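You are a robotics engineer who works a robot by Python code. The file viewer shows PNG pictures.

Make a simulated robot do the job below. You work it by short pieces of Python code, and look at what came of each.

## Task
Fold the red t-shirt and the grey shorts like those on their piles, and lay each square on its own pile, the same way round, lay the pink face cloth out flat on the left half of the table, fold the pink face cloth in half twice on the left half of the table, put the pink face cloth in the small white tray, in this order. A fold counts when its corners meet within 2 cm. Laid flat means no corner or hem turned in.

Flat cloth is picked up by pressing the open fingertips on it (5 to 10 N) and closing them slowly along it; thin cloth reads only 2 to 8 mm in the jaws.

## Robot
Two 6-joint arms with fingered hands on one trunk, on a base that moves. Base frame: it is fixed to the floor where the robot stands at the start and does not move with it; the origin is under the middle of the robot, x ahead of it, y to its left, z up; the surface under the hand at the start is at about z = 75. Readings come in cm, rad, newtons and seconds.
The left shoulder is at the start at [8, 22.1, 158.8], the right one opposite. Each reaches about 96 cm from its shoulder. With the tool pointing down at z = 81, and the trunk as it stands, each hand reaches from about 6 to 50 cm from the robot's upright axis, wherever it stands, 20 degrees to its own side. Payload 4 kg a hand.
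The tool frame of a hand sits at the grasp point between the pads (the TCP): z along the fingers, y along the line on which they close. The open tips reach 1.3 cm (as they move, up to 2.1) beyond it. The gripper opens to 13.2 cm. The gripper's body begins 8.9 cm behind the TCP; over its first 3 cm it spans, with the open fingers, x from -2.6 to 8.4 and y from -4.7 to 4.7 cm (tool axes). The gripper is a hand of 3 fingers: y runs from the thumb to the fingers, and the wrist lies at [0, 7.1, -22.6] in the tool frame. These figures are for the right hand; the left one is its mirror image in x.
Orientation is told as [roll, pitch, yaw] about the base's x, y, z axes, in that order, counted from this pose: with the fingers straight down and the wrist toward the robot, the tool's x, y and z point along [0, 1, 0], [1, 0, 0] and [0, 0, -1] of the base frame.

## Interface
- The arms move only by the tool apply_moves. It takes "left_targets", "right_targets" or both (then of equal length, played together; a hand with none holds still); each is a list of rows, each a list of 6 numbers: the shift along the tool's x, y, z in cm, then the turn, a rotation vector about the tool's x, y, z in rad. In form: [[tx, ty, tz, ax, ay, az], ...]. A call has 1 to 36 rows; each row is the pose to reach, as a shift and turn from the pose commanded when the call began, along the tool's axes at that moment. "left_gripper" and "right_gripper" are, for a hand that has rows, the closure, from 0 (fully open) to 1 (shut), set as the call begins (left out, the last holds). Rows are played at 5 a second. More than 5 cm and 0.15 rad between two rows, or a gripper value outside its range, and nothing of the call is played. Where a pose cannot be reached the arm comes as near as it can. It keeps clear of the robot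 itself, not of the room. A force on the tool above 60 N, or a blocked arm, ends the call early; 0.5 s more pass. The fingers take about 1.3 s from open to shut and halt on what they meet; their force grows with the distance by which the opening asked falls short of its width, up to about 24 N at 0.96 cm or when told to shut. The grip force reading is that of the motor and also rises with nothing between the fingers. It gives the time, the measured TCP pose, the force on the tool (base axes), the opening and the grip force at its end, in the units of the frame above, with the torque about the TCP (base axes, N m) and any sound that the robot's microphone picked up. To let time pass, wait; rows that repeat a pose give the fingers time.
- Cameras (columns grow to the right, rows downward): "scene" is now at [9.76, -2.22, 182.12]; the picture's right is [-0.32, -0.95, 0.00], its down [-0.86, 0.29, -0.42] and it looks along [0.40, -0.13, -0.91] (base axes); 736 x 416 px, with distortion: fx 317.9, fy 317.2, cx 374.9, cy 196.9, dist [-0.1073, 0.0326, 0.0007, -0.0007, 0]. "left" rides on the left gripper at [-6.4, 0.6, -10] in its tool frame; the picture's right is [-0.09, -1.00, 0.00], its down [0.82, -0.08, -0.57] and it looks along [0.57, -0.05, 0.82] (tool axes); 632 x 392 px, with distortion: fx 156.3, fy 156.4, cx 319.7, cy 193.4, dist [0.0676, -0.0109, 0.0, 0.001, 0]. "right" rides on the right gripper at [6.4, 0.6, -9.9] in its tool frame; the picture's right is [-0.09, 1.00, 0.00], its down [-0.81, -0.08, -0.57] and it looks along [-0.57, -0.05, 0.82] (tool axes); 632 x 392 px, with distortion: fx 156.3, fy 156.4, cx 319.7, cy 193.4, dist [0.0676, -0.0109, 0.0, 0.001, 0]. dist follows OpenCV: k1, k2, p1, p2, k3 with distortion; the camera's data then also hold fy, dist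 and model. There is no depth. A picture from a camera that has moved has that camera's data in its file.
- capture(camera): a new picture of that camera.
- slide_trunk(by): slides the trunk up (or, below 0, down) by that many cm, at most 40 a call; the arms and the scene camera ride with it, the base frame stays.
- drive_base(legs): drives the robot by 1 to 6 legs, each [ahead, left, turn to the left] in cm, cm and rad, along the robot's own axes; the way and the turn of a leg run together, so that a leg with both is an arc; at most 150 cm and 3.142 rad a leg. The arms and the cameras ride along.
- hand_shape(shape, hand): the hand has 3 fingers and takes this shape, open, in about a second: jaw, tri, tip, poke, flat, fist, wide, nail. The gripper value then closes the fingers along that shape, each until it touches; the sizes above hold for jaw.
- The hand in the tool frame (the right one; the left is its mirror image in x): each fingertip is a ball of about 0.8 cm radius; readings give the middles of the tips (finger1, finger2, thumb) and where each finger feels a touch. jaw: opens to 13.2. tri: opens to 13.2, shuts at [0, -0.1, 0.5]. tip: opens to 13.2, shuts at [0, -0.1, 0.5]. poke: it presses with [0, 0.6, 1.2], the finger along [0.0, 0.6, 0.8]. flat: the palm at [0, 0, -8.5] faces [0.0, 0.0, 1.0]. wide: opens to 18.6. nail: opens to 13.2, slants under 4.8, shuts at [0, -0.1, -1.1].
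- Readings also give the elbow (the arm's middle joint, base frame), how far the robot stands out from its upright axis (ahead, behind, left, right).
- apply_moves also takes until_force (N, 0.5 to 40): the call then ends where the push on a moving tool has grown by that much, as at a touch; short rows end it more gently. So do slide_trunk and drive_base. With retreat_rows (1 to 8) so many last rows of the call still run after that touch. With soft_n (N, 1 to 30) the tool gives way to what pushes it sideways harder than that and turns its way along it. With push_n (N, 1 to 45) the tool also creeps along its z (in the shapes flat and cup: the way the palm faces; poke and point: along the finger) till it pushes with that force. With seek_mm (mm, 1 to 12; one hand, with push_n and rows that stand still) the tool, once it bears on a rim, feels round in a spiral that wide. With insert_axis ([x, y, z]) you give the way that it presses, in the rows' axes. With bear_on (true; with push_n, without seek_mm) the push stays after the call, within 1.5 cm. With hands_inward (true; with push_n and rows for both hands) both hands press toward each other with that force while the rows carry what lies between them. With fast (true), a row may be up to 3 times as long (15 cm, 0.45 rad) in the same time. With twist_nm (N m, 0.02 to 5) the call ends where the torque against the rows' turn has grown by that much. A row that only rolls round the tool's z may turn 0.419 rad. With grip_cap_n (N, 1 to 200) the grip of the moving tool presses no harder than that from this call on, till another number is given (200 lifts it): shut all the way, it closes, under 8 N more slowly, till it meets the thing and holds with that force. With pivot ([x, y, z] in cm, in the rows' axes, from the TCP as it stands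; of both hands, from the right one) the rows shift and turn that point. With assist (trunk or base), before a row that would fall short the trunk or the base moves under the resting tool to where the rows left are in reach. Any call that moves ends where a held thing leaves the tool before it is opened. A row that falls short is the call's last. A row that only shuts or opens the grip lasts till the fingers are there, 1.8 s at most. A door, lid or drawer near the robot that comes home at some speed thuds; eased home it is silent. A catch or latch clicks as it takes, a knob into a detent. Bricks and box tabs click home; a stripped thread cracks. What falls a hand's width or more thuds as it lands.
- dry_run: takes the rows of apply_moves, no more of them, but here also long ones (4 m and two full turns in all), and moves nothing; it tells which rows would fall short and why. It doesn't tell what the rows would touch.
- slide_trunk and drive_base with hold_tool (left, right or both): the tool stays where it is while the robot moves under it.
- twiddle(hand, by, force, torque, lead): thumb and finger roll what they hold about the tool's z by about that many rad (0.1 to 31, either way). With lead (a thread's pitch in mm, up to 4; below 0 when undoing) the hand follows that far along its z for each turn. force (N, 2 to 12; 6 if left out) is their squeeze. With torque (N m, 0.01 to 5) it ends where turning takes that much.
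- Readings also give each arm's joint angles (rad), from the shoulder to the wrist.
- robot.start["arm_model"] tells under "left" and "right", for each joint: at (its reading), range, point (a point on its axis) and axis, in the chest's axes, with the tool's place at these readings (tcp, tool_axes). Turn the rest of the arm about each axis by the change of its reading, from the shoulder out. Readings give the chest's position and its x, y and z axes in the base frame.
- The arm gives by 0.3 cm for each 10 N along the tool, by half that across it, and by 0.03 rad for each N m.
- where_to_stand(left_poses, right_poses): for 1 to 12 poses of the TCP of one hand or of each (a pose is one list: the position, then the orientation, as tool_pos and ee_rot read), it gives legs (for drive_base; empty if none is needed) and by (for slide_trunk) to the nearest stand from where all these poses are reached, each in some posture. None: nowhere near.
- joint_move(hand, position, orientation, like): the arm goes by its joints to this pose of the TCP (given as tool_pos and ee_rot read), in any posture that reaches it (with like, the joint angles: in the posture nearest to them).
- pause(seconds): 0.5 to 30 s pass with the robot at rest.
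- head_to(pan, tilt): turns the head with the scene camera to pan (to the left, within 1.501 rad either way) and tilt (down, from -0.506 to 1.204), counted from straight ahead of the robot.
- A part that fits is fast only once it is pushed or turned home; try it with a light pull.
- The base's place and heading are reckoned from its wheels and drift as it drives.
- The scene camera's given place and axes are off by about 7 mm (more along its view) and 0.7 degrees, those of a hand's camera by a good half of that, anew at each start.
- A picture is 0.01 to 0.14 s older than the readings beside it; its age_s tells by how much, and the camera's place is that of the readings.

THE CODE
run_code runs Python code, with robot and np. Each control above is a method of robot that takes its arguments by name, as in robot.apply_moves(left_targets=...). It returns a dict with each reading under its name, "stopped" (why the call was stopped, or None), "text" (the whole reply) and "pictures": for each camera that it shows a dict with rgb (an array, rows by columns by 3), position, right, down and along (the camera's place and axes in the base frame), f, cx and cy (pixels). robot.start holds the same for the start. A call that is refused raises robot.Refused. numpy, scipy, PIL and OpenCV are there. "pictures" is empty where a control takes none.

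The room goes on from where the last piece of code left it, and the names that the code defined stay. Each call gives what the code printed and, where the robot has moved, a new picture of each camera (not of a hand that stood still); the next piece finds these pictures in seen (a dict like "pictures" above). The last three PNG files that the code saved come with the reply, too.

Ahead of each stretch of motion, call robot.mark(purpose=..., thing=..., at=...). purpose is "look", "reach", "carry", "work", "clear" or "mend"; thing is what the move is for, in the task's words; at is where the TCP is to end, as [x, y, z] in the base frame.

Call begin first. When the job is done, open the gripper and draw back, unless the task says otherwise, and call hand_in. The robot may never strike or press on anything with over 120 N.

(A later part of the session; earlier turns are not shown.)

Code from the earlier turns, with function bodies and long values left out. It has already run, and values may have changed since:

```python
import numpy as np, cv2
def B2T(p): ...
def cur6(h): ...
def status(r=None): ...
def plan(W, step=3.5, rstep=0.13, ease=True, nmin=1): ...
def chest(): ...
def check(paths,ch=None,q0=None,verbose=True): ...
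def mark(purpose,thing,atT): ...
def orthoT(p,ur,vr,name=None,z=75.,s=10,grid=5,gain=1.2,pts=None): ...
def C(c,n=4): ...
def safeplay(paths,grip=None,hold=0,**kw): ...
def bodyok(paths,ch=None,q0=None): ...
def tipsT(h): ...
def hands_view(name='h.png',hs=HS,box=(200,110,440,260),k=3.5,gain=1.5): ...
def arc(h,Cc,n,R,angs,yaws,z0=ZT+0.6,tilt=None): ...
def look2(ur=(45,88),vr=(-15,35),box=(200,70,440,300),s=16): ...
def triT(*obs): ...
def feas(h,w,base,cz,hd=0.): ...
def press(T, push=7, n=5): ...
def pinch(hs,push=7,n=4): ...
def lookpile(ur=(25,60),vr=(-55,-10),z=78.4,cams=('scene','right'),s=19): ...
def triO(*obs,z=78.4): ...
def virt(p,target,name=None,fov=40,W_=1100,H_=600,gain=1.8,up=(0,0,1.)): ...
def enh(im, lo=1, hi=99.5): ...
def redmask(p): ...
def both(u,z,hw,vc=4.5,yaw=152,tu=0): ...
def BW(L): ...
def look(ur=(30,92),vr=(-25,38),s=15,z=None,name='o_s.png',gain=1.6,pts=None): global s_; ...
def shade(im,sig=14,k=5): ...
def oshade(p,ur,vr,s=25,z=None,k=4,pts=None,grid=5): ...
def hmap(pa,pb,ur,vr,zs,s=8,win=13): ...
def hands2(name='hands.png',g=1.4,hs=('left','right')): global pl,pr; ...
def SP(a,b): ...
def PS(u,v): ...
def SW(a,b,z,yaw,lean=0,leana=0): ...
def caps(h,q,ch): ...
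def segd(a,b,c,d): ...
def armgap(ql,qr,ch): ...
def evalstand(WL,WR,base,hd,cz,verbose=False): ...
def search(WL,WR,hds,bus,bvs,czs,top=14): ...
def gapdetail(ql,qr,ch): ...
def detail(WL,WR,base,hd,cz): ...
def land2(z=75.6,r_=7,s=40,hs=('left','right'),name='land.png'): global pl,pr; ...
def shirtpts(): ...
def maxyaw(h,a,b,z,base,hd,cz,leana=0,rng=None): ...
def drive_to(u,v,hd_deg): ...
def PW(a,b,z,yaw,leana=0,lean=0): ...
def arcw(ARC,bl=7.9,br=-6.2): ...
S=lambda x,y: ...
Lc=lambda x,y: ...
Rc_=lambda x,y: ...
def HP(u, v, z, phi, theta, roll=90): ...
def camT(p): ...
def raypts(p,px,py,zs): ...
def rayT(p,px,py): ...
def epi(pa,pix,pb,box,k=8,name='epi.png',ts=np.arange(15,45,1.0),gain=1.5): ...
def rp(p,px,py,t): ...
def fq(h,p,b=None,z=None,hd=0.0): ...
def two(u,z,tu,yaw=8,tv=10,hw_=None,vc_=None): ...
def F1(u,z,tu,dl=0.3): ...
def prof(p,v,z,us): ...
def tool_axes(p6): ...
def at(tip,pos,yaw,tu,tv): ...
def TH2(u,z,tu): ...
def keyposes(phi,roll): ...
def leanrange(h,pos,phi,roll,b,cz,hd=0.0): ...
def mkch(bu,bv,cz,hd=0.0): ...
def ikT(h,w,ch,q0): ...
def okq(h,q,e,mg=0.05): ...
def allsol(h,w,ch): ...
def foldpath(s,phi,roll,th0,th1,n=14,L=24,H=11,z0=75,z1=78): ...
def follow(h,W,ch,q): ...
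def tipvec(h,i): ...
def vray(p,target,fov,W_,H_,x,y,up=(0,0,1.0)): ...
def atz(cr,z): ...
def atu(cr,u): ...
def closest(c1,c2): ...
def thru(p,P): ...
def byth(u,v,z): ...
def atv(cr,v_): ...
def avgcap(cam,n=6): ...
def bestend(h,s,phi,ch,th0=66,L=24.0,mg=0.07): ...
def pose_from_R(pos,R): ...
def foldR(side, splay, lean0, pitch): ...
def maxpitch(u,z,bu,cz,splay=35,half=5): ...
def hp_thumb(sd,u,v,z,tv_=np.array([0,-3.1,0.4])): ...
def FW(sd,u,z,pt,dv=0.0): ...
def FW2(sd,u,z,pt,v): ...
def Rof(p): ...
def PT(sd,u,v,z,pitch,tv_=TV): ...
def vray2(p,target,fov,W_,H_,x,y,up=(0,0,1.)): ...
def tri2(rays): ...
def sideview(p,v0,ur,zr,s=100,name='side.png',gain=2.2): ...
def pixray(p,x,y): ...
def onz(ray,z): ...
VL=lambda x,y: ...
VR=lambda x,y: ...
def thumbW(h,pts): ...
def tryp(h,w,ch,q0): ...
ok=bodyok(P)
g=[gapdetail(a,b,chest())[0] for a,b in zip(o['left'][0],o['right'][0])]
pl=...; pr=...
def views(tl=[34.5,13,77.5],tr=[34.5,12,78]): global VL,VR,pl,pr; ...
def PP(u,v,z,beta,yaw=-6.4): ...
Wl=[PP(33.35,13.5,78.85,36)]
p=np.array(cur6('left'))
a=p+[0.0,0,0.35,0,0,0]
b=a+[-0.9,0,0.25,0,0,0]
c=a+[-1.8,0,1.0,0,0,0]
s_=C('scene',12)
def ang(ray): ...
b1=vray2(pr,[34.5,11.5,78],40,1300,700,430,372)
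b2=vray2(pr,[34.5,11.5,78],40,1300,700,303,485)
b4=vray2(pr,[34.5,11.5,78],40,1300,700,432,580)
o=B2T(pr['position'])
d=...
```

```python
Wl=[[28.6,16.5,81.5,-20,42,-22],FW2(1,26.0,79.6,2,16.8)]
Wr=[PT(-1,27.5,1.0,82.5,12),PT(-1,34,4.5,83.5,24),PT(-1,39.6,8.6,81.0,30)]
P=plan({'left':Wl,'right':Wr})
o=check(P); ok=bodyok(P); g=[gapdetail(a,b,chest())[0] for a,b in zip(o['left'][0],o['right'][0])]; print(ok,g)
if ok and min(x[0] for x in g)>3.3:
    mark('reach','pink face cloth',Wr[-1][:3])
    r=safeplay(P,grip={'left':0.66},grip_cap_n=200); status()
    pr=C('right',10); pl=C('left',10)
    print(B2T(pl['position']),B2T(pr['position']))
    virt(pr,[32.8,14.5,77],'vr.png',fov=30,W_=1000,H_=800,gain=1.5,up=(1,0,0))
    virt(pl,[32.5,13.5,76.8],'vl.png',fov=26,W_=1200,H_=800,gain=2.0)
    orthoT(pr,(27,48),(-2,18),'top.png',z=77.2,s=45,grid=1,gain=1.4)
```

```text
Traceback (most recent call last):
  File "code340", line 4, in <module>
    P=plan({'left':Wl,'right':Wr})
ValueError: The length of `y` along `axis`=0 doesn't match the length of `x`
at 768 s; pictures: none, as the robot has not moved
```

```python
Wl=[[29.3,16.0,82.2,-16,37,-16],[27.2,17.0,81.0,-27,47,-30],FW2(1,26.0,79.6,2,16.8)]
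Wr=[PT(-1,27.3,0.5,82.3,11),PT(-1,33.5,3.5,83.5,23),PT(-1,39.6,8.6,81.0,30)]
P=plan({'left':Wl,'right':Wr})
o=check(P); ok=bodyok(P); g=[gapdetail(a,b,chest())[0] for a,b in zip(o['left'][0],o['right'][0])]; print(ok,g)
if ok and min(x[0] for x in g)>3.3:
    mark('reach','pink face cloth',Wr[-1][:3])
    r=safeplay(P,grip={'left':0.66},grip_cap_n=200); status()
    pr=C('right',10); pl=C('left',10)
    print(B2T(pl['position']),B2T(pr['position']))
    virt(pr,[32.8,14.5,77],'vr.png',fov=30,W_=1000,H_=800,gain=1.5,up=(1,0,0))
    virt(pl,[32.5,13.5,76.8],'vl.png',fov=26,W_=1200,H_=800,gain=2.0)
    orthoT(pr,(27,48),(-2,18),'top.png',z=77.2,s=45,grid=1,gain=1.4)
```

```text
chk left n 9 err 0.01 margin [1.35 0.65 0.9  2.57 0.48 2.48] maxdq [0.05 0.08 0.06 0.05 0.17 0.16] |q5|min 0.55 elbow zmin 116 qend [-0.3  -0.5   1.45  0.29 -0.55 -0.52]
 chk right n 9 err 0.00 margin [1.51 0.64 0.88 2.56 0.64 2.56] maxdq [0.05 0.12 0.13 0.02 0.15 0.04] |q5|min 0.61 elbow zmin 116 qend [-0.34  0.02  1.28  0.3  -1.35 -0.27]
True [(6.1, 'cam', 'fing'), (6.6, 'cam', 'fing'), (7.2, 'cam', 'cam'), (6.9, 'cam', 'cam'), (7.3, 'cam', 'cam'), (9.2, 'cam', 'cam'), (11.5, 'fing', 'thumb'), (11.1, 'fing', 'cam'), (10.9, 'fing', 'cam'), (10.8, 'fing', 'cam')]
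t 770.2 stopped None base [-7.1  8.1] -0.288 chest z 153.59
  left [ 26.   16.8  79.6 -34.5  53.1 -38. ] F [ 0.4  0.2 -0.4] w 4.44 gf 0.0 q [-0.3  -0.49  1.43  0.29 -0.54 -0.53]
  right [40.9  8.9 82.5 24.7 29.2 33.3] F [-0.3  0.  -0.1] w 1.94 gf 0.0 q [-0.35  0.02  1.27  0.3  -1.33 -0.26]
[15.4  16.96 84.5 ] [32.79  8.97 91.94]
at 770 s; pictures: scene, right, left, vr.png, vl.png, top.png
```

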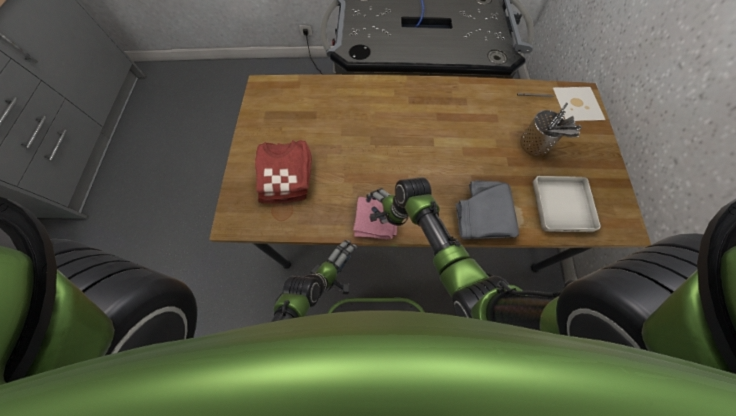

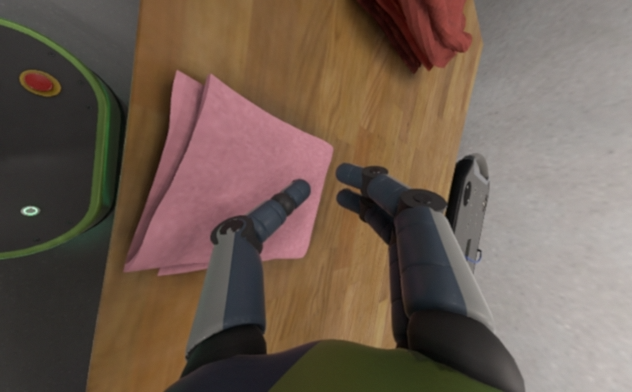

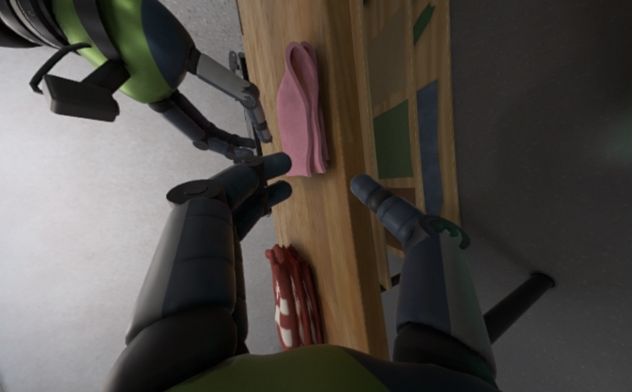

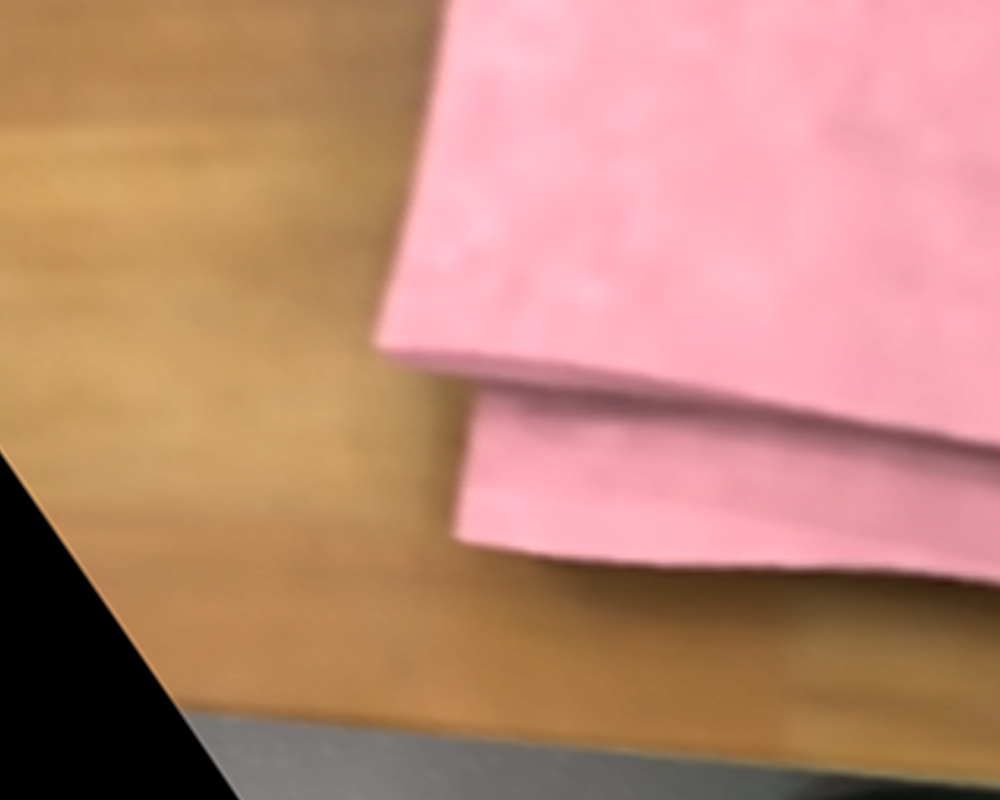

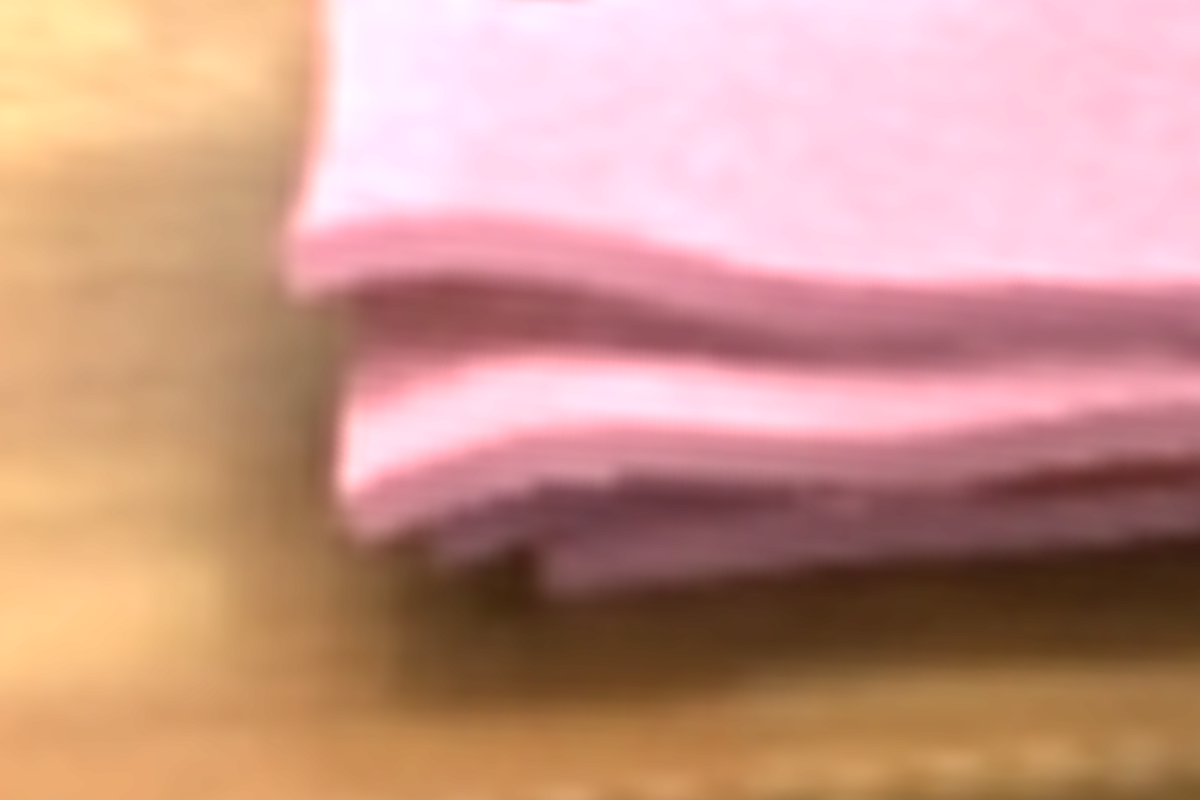

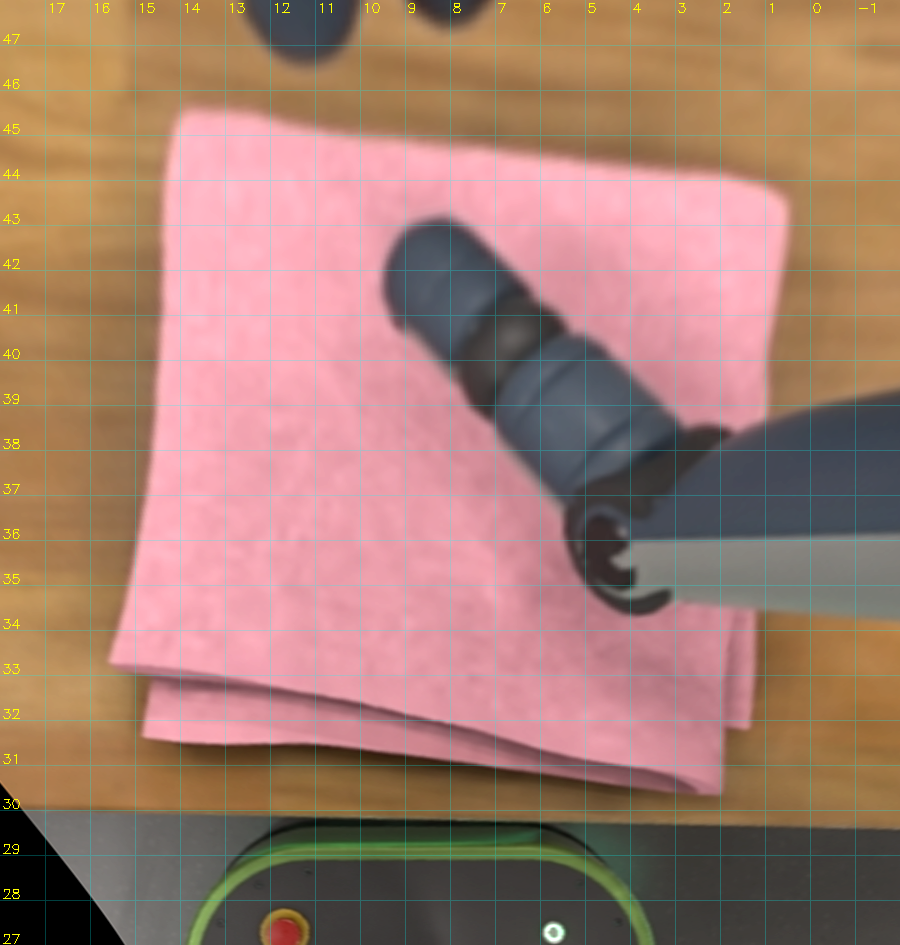

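```python
VR=lambda x,y: vray2(pr,[32.8,14.5,77],30,1000,800,x,y,(1,0,0))
VL=lambda x,y: vray2(pl,[32.5,13.5,76.8],26,1200,800,x,y)
c1=tri2([VR(380,352),VL(286,268)]); c2=tri2([VR(455,541),VL(345,522)])
print(c1,c2)
c4=onz(VL(545,600),75.19); print('L4',c4, 'table edge',onz(VL(700,785),75.19),onz(VR(500,738),75.19))
for z in (75.7,75.9,76.1): print('L3',onz(VL(440,545),z))
pts={'L1':c1[0],'L2':c2[0],'L4':c4}
for a in pts:
    for b in pts:
        if a<b: print(a,b,np.round((pts[a]-pts[b])[:2],2),round(float(np.linalg.norm((pts[a]-pts[b])[:2])),2))
```

```text
(array([33.24, 15.53, 77.64]), [0.18, 0.18]) (array([31.57, 15.34, 76.37]), [0.17, 0.17])
L4 [32.49 13.93 75.19] table edge [29.73 13.38 75.19] [29.57 15.17 75.19]
L3 [32.56 14.7  75.7 ]
L3 [32.17 14.76 75.9 ]
L3 [31.78 14.81 76.1 ]
L1 L2 [1.67 0.19] 1.68
L1 L4 [0.75 1.6 ] 1.76
L2 L4 [-0.92  1.41] 1.68
at 770 s; pictures: none, as the robot has not moved
```

```python
virt(pr,[31.5,3,77.5],'vr.png',fov=30,W_=1000,H_=800,gain=1.5,up=(1,0,0))
virt(pl,[31.5,6,77.3],'vl.png',fov=36,W_=1300,H_=750,gain=2.0)
s_=C('scene',12); virt(s_,[36,8,77],'vs.png',fov=14,W_=1000,H_=900,gain=1.3,up=(1,0,0))
```

```text
at 770 s; pictures: vr.png, vl.png, vs.png
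```

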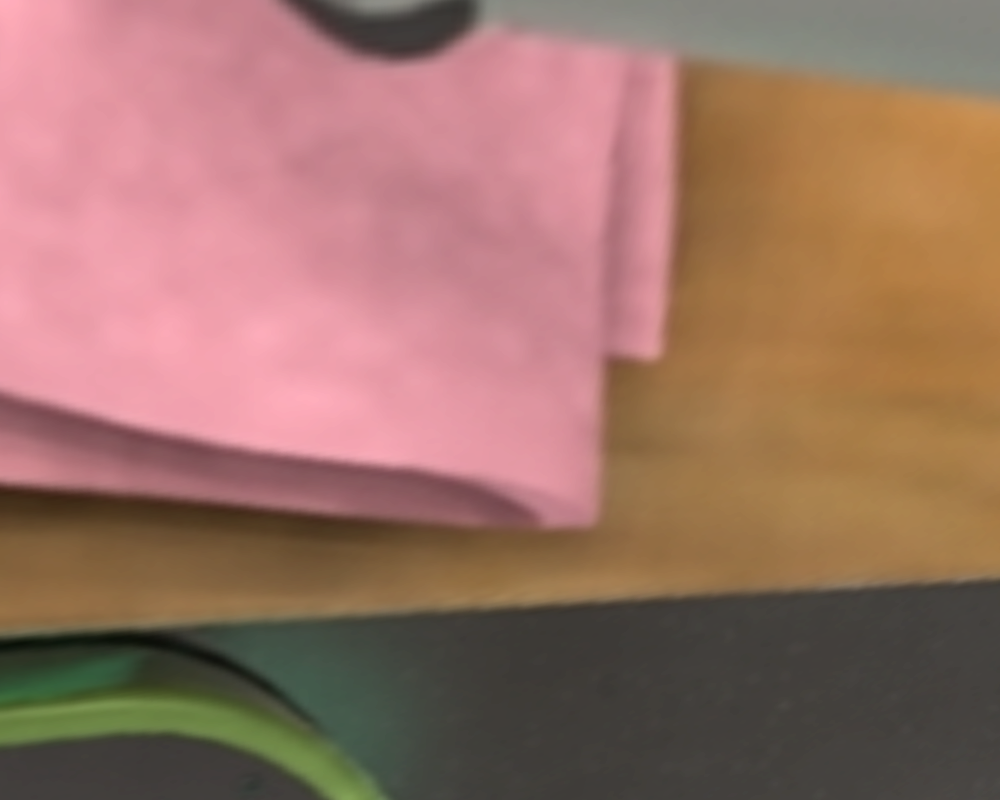

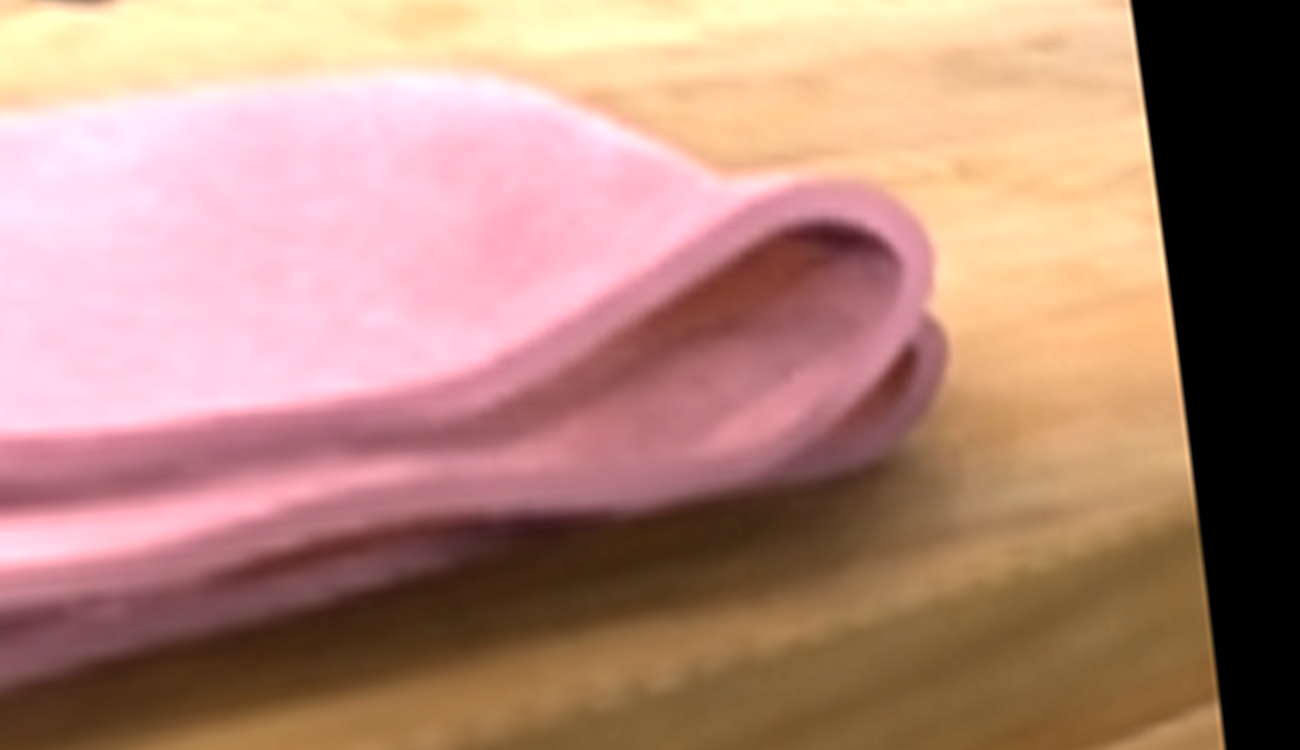

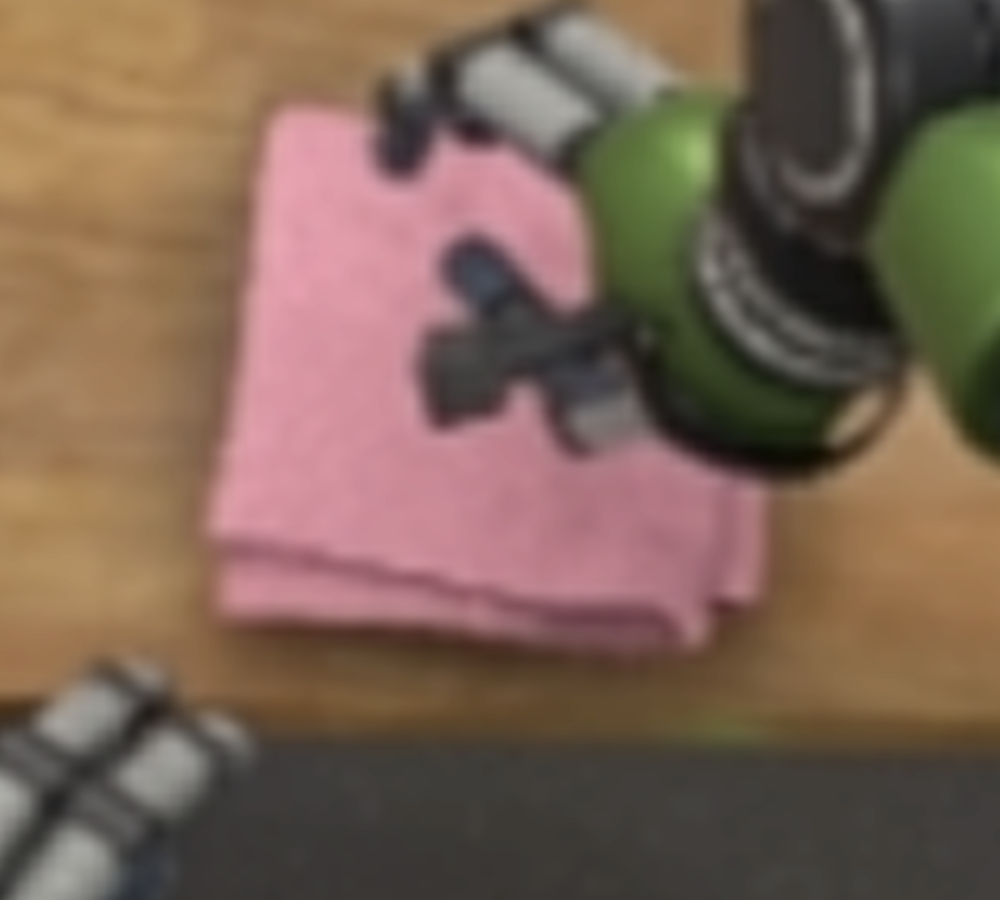

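```python
VR2=lambda x,y: vray2(pr,[31.5,3,77.5],30,1000,800,x,y,(1,0,0))
VL2=lambda x,y: vray2(pl,[31.5,6,77.3],36,1300,750,x,y)
tu=tri2([VR2(598,524),VL2(928,235)]); tl=tri2([VR2(661,357),VL2(945,345)])
print(tu,tl,tu[0]-tl[0],np.linalg.norm((tu[0]-tl[0])[:2]))
VS=lambda x,y: vray2(s_,[36,8,77],14,1000,900,x,y,(1,0,0))
print(onz(VS(708,640),tu[0][2]),onz(VS(758,600),tl[0][2]))
```

```text
(array([30.68,  2.76, 78.56]), [0.18, 0.18]) (array([31.88,  1.26, 76.67]), [0.21, 0.21]) [-1.21  1.5   1.89] 1.9263015137314092
[30.39  2.72 78.56] [32.01  1.3  76.67]
at 770 s; pictures: none, as the robot has not moved
```

```python
tgt=PT(-1,39.3,8.8,76.9,33)
mark('mend','pink face cloth',PT(-1,36.9,8.8,77.3,33)[:3])
r=safeplay(plan({'right':[PT(-1,39.4,8.8,78.8,33),tgt]},step=0.7,ease=False),until_force=1.8)
status(); print(tipsT('right'))
p0=np.array(cur6('right')); a=p0.copy(); a[0]-=2.35
r=safeplay(plan({'right':[list(a)]},step=0.6)); status(); print(tipsT('right'))
pr=C('right',10); pl=C('left',10)
print(B2T(pl['position']),B2T(pr['position']))
virt(pl,[30,9,76.8],'vl.png',fov=56,W_=1400,H_=700,gain=2.0)
orthoT(pr,(25,46),(-2,18),'top.png',z=76.6,s=45,grid=1,gain=1.4)
```

```text
STOPPED stopped in row 6 (right hand): the force on the tool changed by as much as was asked; the commanded pose now lies on the row's line, as far along as the tool got
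t 772.7 stopped stopped in row 6 (right hand): the force on the tool changed by as much as was asked; the commanded pose now lies on the row's line, as far along as the tool got base [-7.1  8.1] -0.288 chest z 153.59
  left [ 26.   16.8  79.6 -34.5  53.  -38.1] F [ 0.6 -0.  -1.1] w 4.44 gf 0.0 q [-0.3  -0.49  1.43  0.29 -0.54 -0.53]
  right [40.6  9.  78.6 24.3 26.3 33.3] F [0.6 0.7 0.2] w 2.16 gf 0.1 q [-0.34  0.11  1.05  0.32 -1.25 -0.31]
[[41.65 10.67 79.72]
 [42.76  8.65 78.95]
 [39.38  8.69 77.33]]
t 774.5 stopped None base [-7.1  8.1] -0.288 chest z 153.59
  left [ 26.   16.8  79.6 -34.5  53.  -38.1] F [-0.1 -0.  -0.3] w 4.44 gf 0.1 q [-0.3  -0.49  1.43  0.29 -0.54 -0.53]
  right [38.2  8.9 78.8 24.3 26.3 33.3] F [ 1.2 -0.3  1.4] w 2.01 gf 0.1 q [-0.36  0.03  1.14  0.32 -1.26 -0.29]
[[39.24 10.63 79.85]
 [40.35  8.61 79.08]
 [36.89  8.68 77.25]]
[15.41 16.97 84.51] [30.78  8.92 88.58]
at 775 s; pictures: scene, right, vl.png, top.png
```

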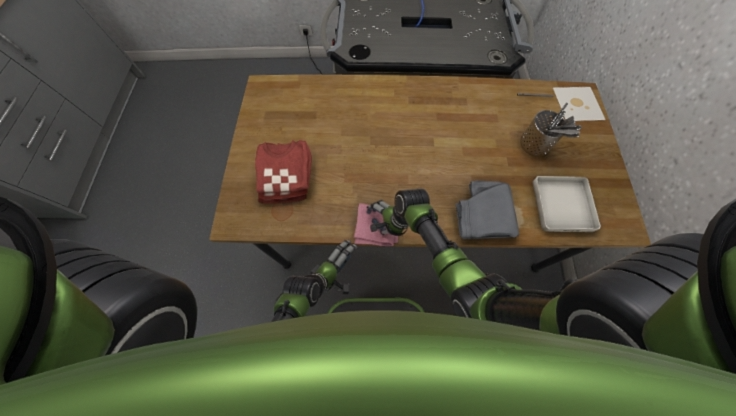

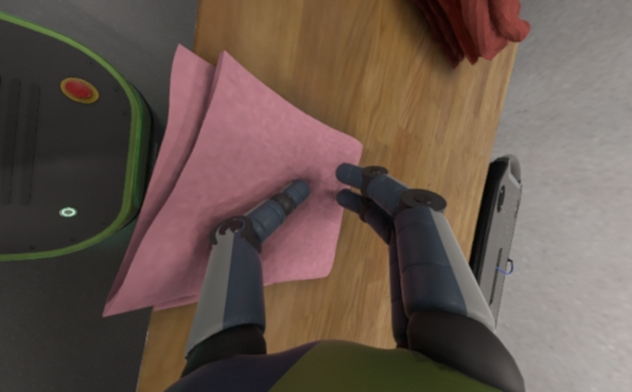

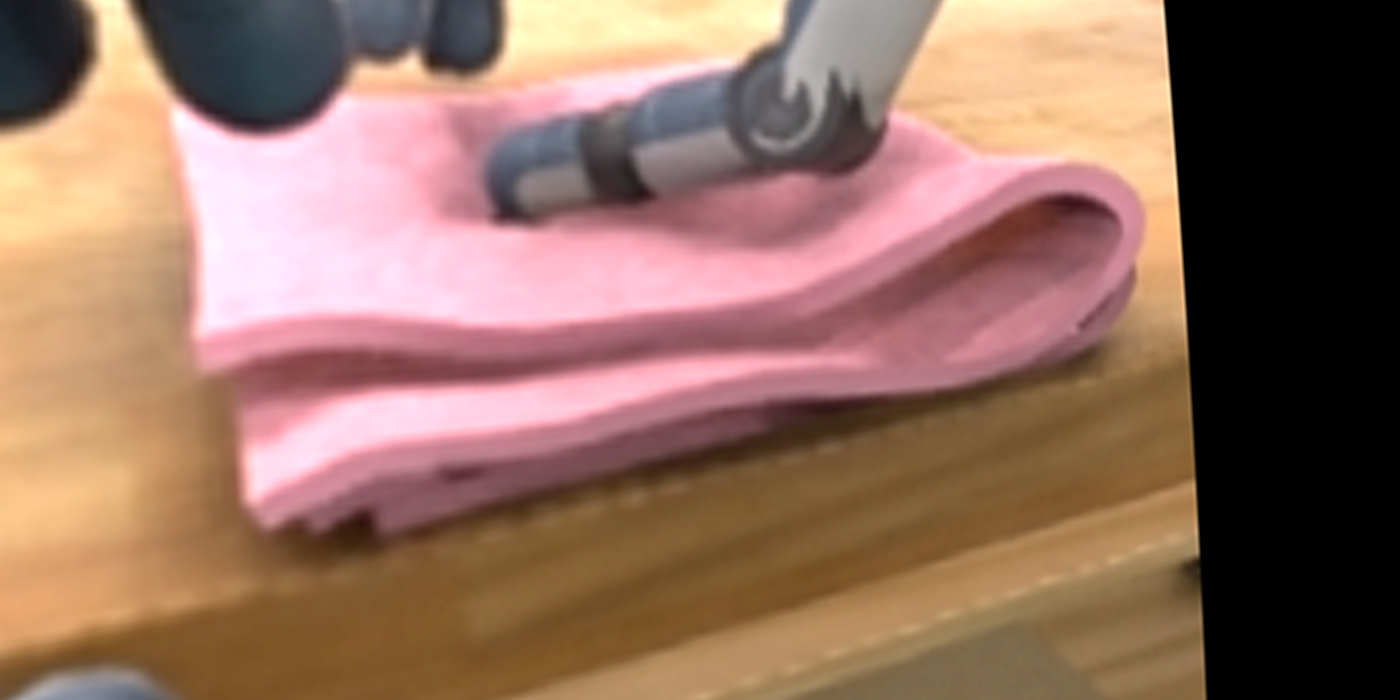

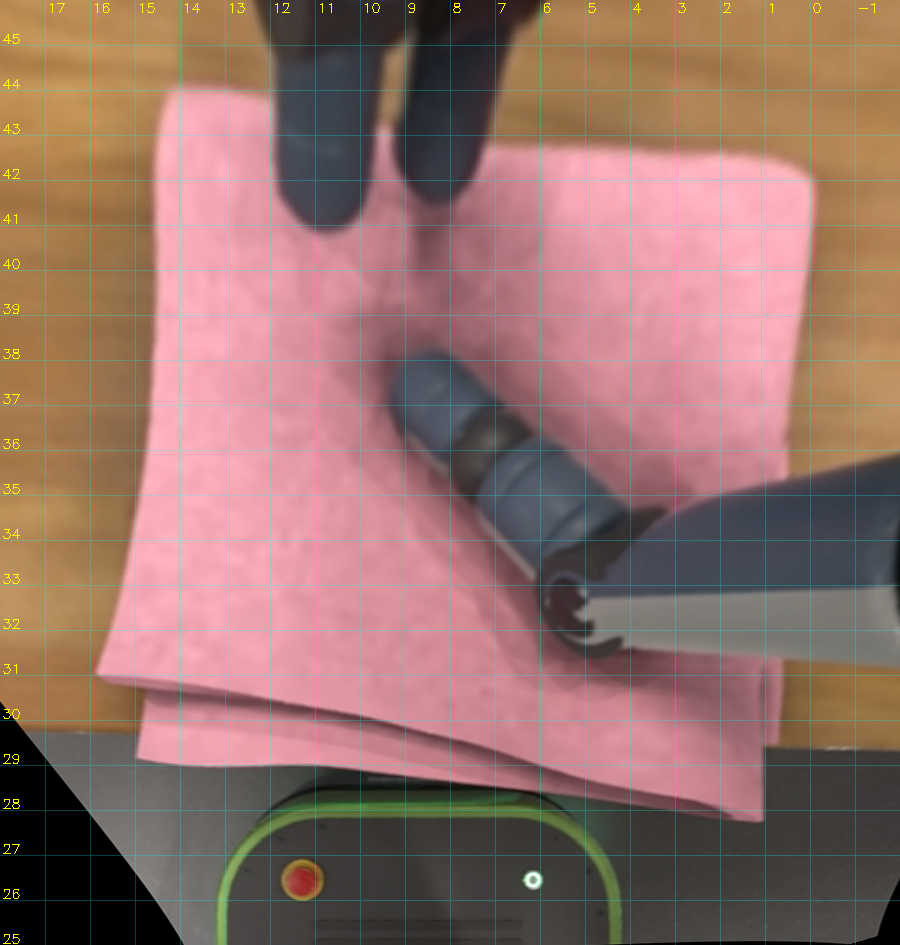

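```python
T66=np.array([0,-3.1,0.45])
p0=np.array(cur6('right'))
mark('mend','pink face cloth',PT(-1,27.7,3.6,75.5,12,T66)[:3])
r=safeplay(plan({'right':[list(p0+[0,0,1.5,0,0,0]),list(p0+[-0.8,-0.3,4.6,0,0,0])]},step=1.8))
pl6=np.array(cur6('left'))
Wr=[PT(-1,30,5,82.2,24,T66),PT(-1,25.3,2.6,80,15,T66),PT(-1,25.6,2.8,75.8,12,T66),PT(-1,27.6,3.6,75.3,12,T66)]
Wl=[PT(1,25.2,17.3,76.3,4,T66),PT(1,25.4,16.6,75.6,8,T66),PT(1,26.3,15.3,74.8,12,T66),PT(1,28.15,13.9,74.6,12,T66)]
P=plan({'left':Wl,'right':Wr},step=2.8)
o=check(P); ok=bodyok(P); g=[gapdetail(a,b,chest())[0] for a,b in zip(o['left'][0],o['right'][0])]; print(ok,g)
if ok and min(x[0] for x in g)>=3.3:
    r=safeplay(P,grip={'right':0.66}); status(); print(tipsT('left')); print(tipsT('right'))
    def views2(u=29.5,z=76.8):
        global pl,pr,VL,VR
        pl=C('left',8); pr=C('right',8)
        tl=[u,12,z]; tr=[u,5.5,z]
        virt(pl,tl,'vl.png',fov=56,W_=1300,H_=800,gain=2.0); virt(pr,tr,'vr.png',fov=56,W_=1300,H_=800,gain=1.8)
        VL=lambda x,y: vray2(pl,tl,56,1300,800,x,y); VR=lambda x,y: vray2(pr,tr,56,1300,800,x,y)
    views2()
```

```text
chk left n 9 err 0.01 margin [1.49 0.66 1.12 2.57 1.24 2.47] maxdq [0.04 0.05 0.04 0.01 0.06 0.05] |q5|min 0.54 elbow zmin 117 qend [-0.38 -0.34  1.36  0.26 -0.77 -0.37]
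 chk right n 9 err 0.01 margin [1.44 0.69 0.89 2.56 0.6  2.7 ] maxdq [0.03 0.1  0.13 0.02 0.17 0.02] |q5|min 0.77 elbow zmin 116 qend [-0.43 -0.36  1.4   0.24 -0.78 -0.3 ]
True [(10.0, 'fing', 'thumb'), (9.7, 'fing', 'thumb'), (9.4, 'fing', 'thumb'), (9.4, 'fing', 'thumb'), (9.5, 'fing', 'fing'), (9.5, 'cam', 'cam'), (8.0, 'cam', 'cam'), (6.4, 'cam', 'cam'), (4.6, 'cam', 'cam'), (3.9, 'cam', 'cam')]
t 778.2 stopped None base [-7.1  8.1] -0.288 chest z 153.59
  left [ 29.3  13.2  77.3 -30.7  45.1 -36. ] F [ 0.4 -0.5  0.8] w 4.44 gf 0.1 q [-0.39 -0.34  1.34  0.26 -0.74 -0.36]
  right [28.6  3.9 78.1 30.7 44.7 36. ] F [-0.3 -0.3 -0.7] w 4.45 gf 0.1 q [-0.43 -0.36  1.39  0.24 -0.76 -0.3 ]
[[30.48 11.33 79.64]
 [31.86 13.27 79.43]
 [28.05 13.67 74.48]]
[[29.65  5.79 80.47]
 [31.14  3.84 80.18]
 [27.31  3.4  75.31]]
at 778 s; pictures: scene, right, left, vl.png, vr.png
```

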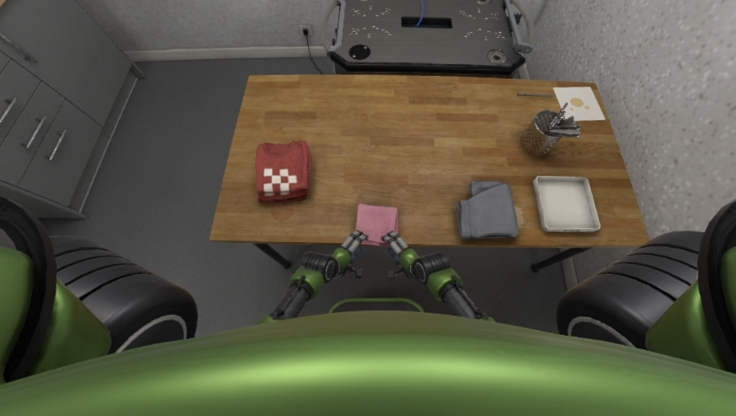

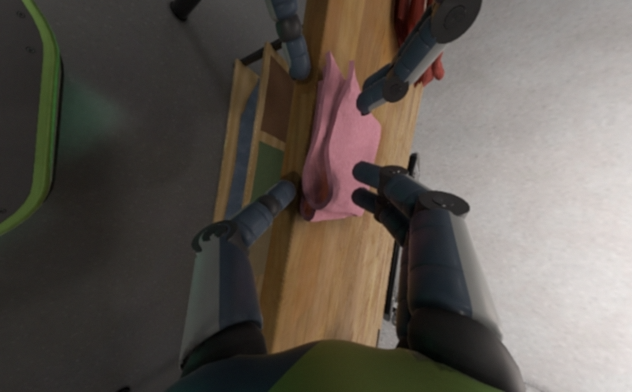

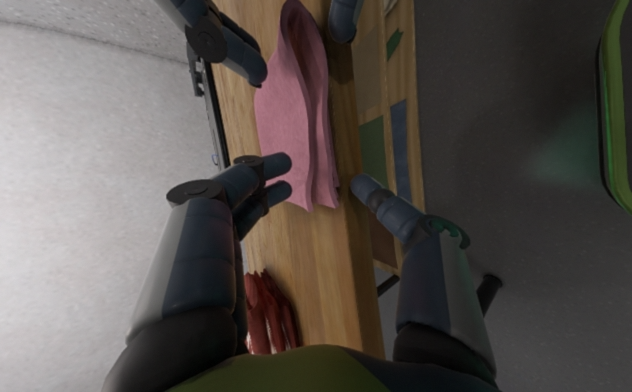

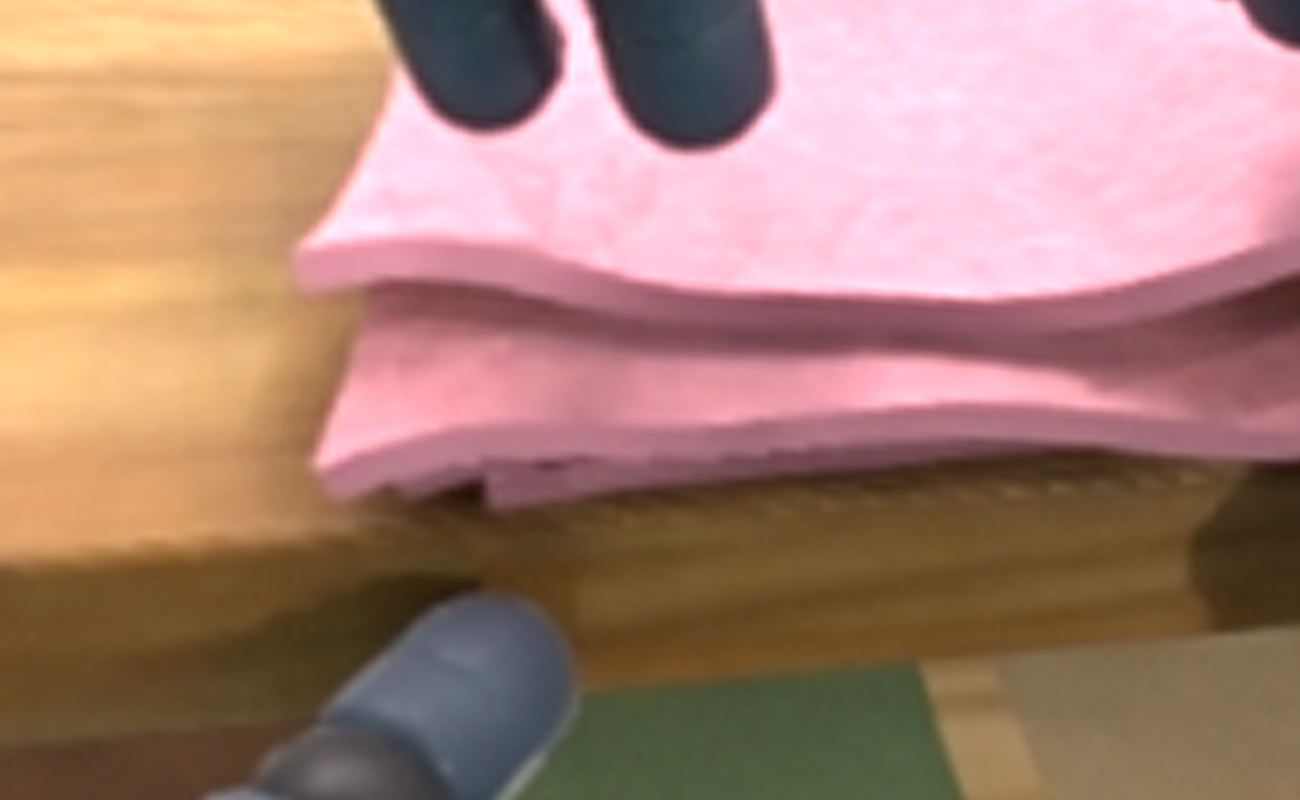

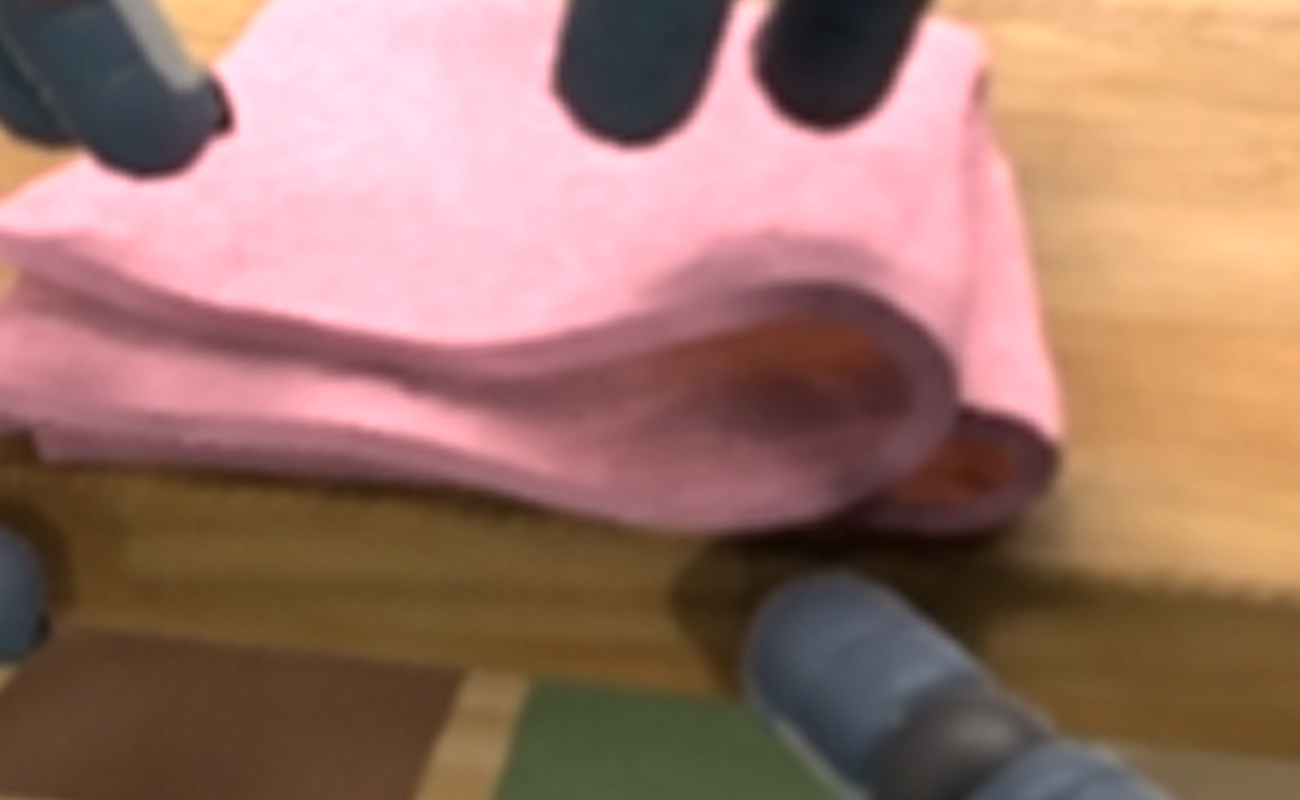

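```python
Wl=thumbW('left',[(28.28,13.75,75.0),(28.3,13.8,75.8),(28.35,13.8,76.6)])
Wr=thumbW('right',[(27.8,3.6,75.5),(27.9,3.65,76.2),(27.95,3.65,77.0)])
P=plan({'left':Wl,'right':Wr},step=0.6)
o=check(P,verbose=False); print([gapdetail(a,b,chest())[0][0] for a,b in zip(o['left'][0],o['right'][0])])
r=safeplay(P,until_force=5); status(); print(tipsT('left')); print(tipsT('right'))
views2()
```

```text
[3.8, 3.8, 3.7, 3.7, 3.7, 3.7, 3.7]
t 779.9 stopped None base [-7.1  8.1] -0.288 chest z 153.59
  left [ 29.7  13.6  79.4 -30.8  45.1 -36.1] F [ 0.3  0.5 -0.2] w 4.44 gf 0.0 q [-0.36 -0.37  1.44  0.25 -0.81 -0.37]
  right [29.4  4.2 80.  30.7 44.6 35.9] F [ 0.2 -0.1 -0.2] w 4.45 gf 0.1 q [-0.43 -0.37  1.46  0.22 -0.82 -0.28]
[[30.81 11.71 81.78]
 [32.19 13.65 81.57]
 [28.39 14.04 76.62]]
[[30.45  6.09 82.36]
 [31.94  4.14 82.06]
 [28.11  3.7  77.2 ]]
at 780 s; pictures: scene, right, left, vl.png, vr.png
```

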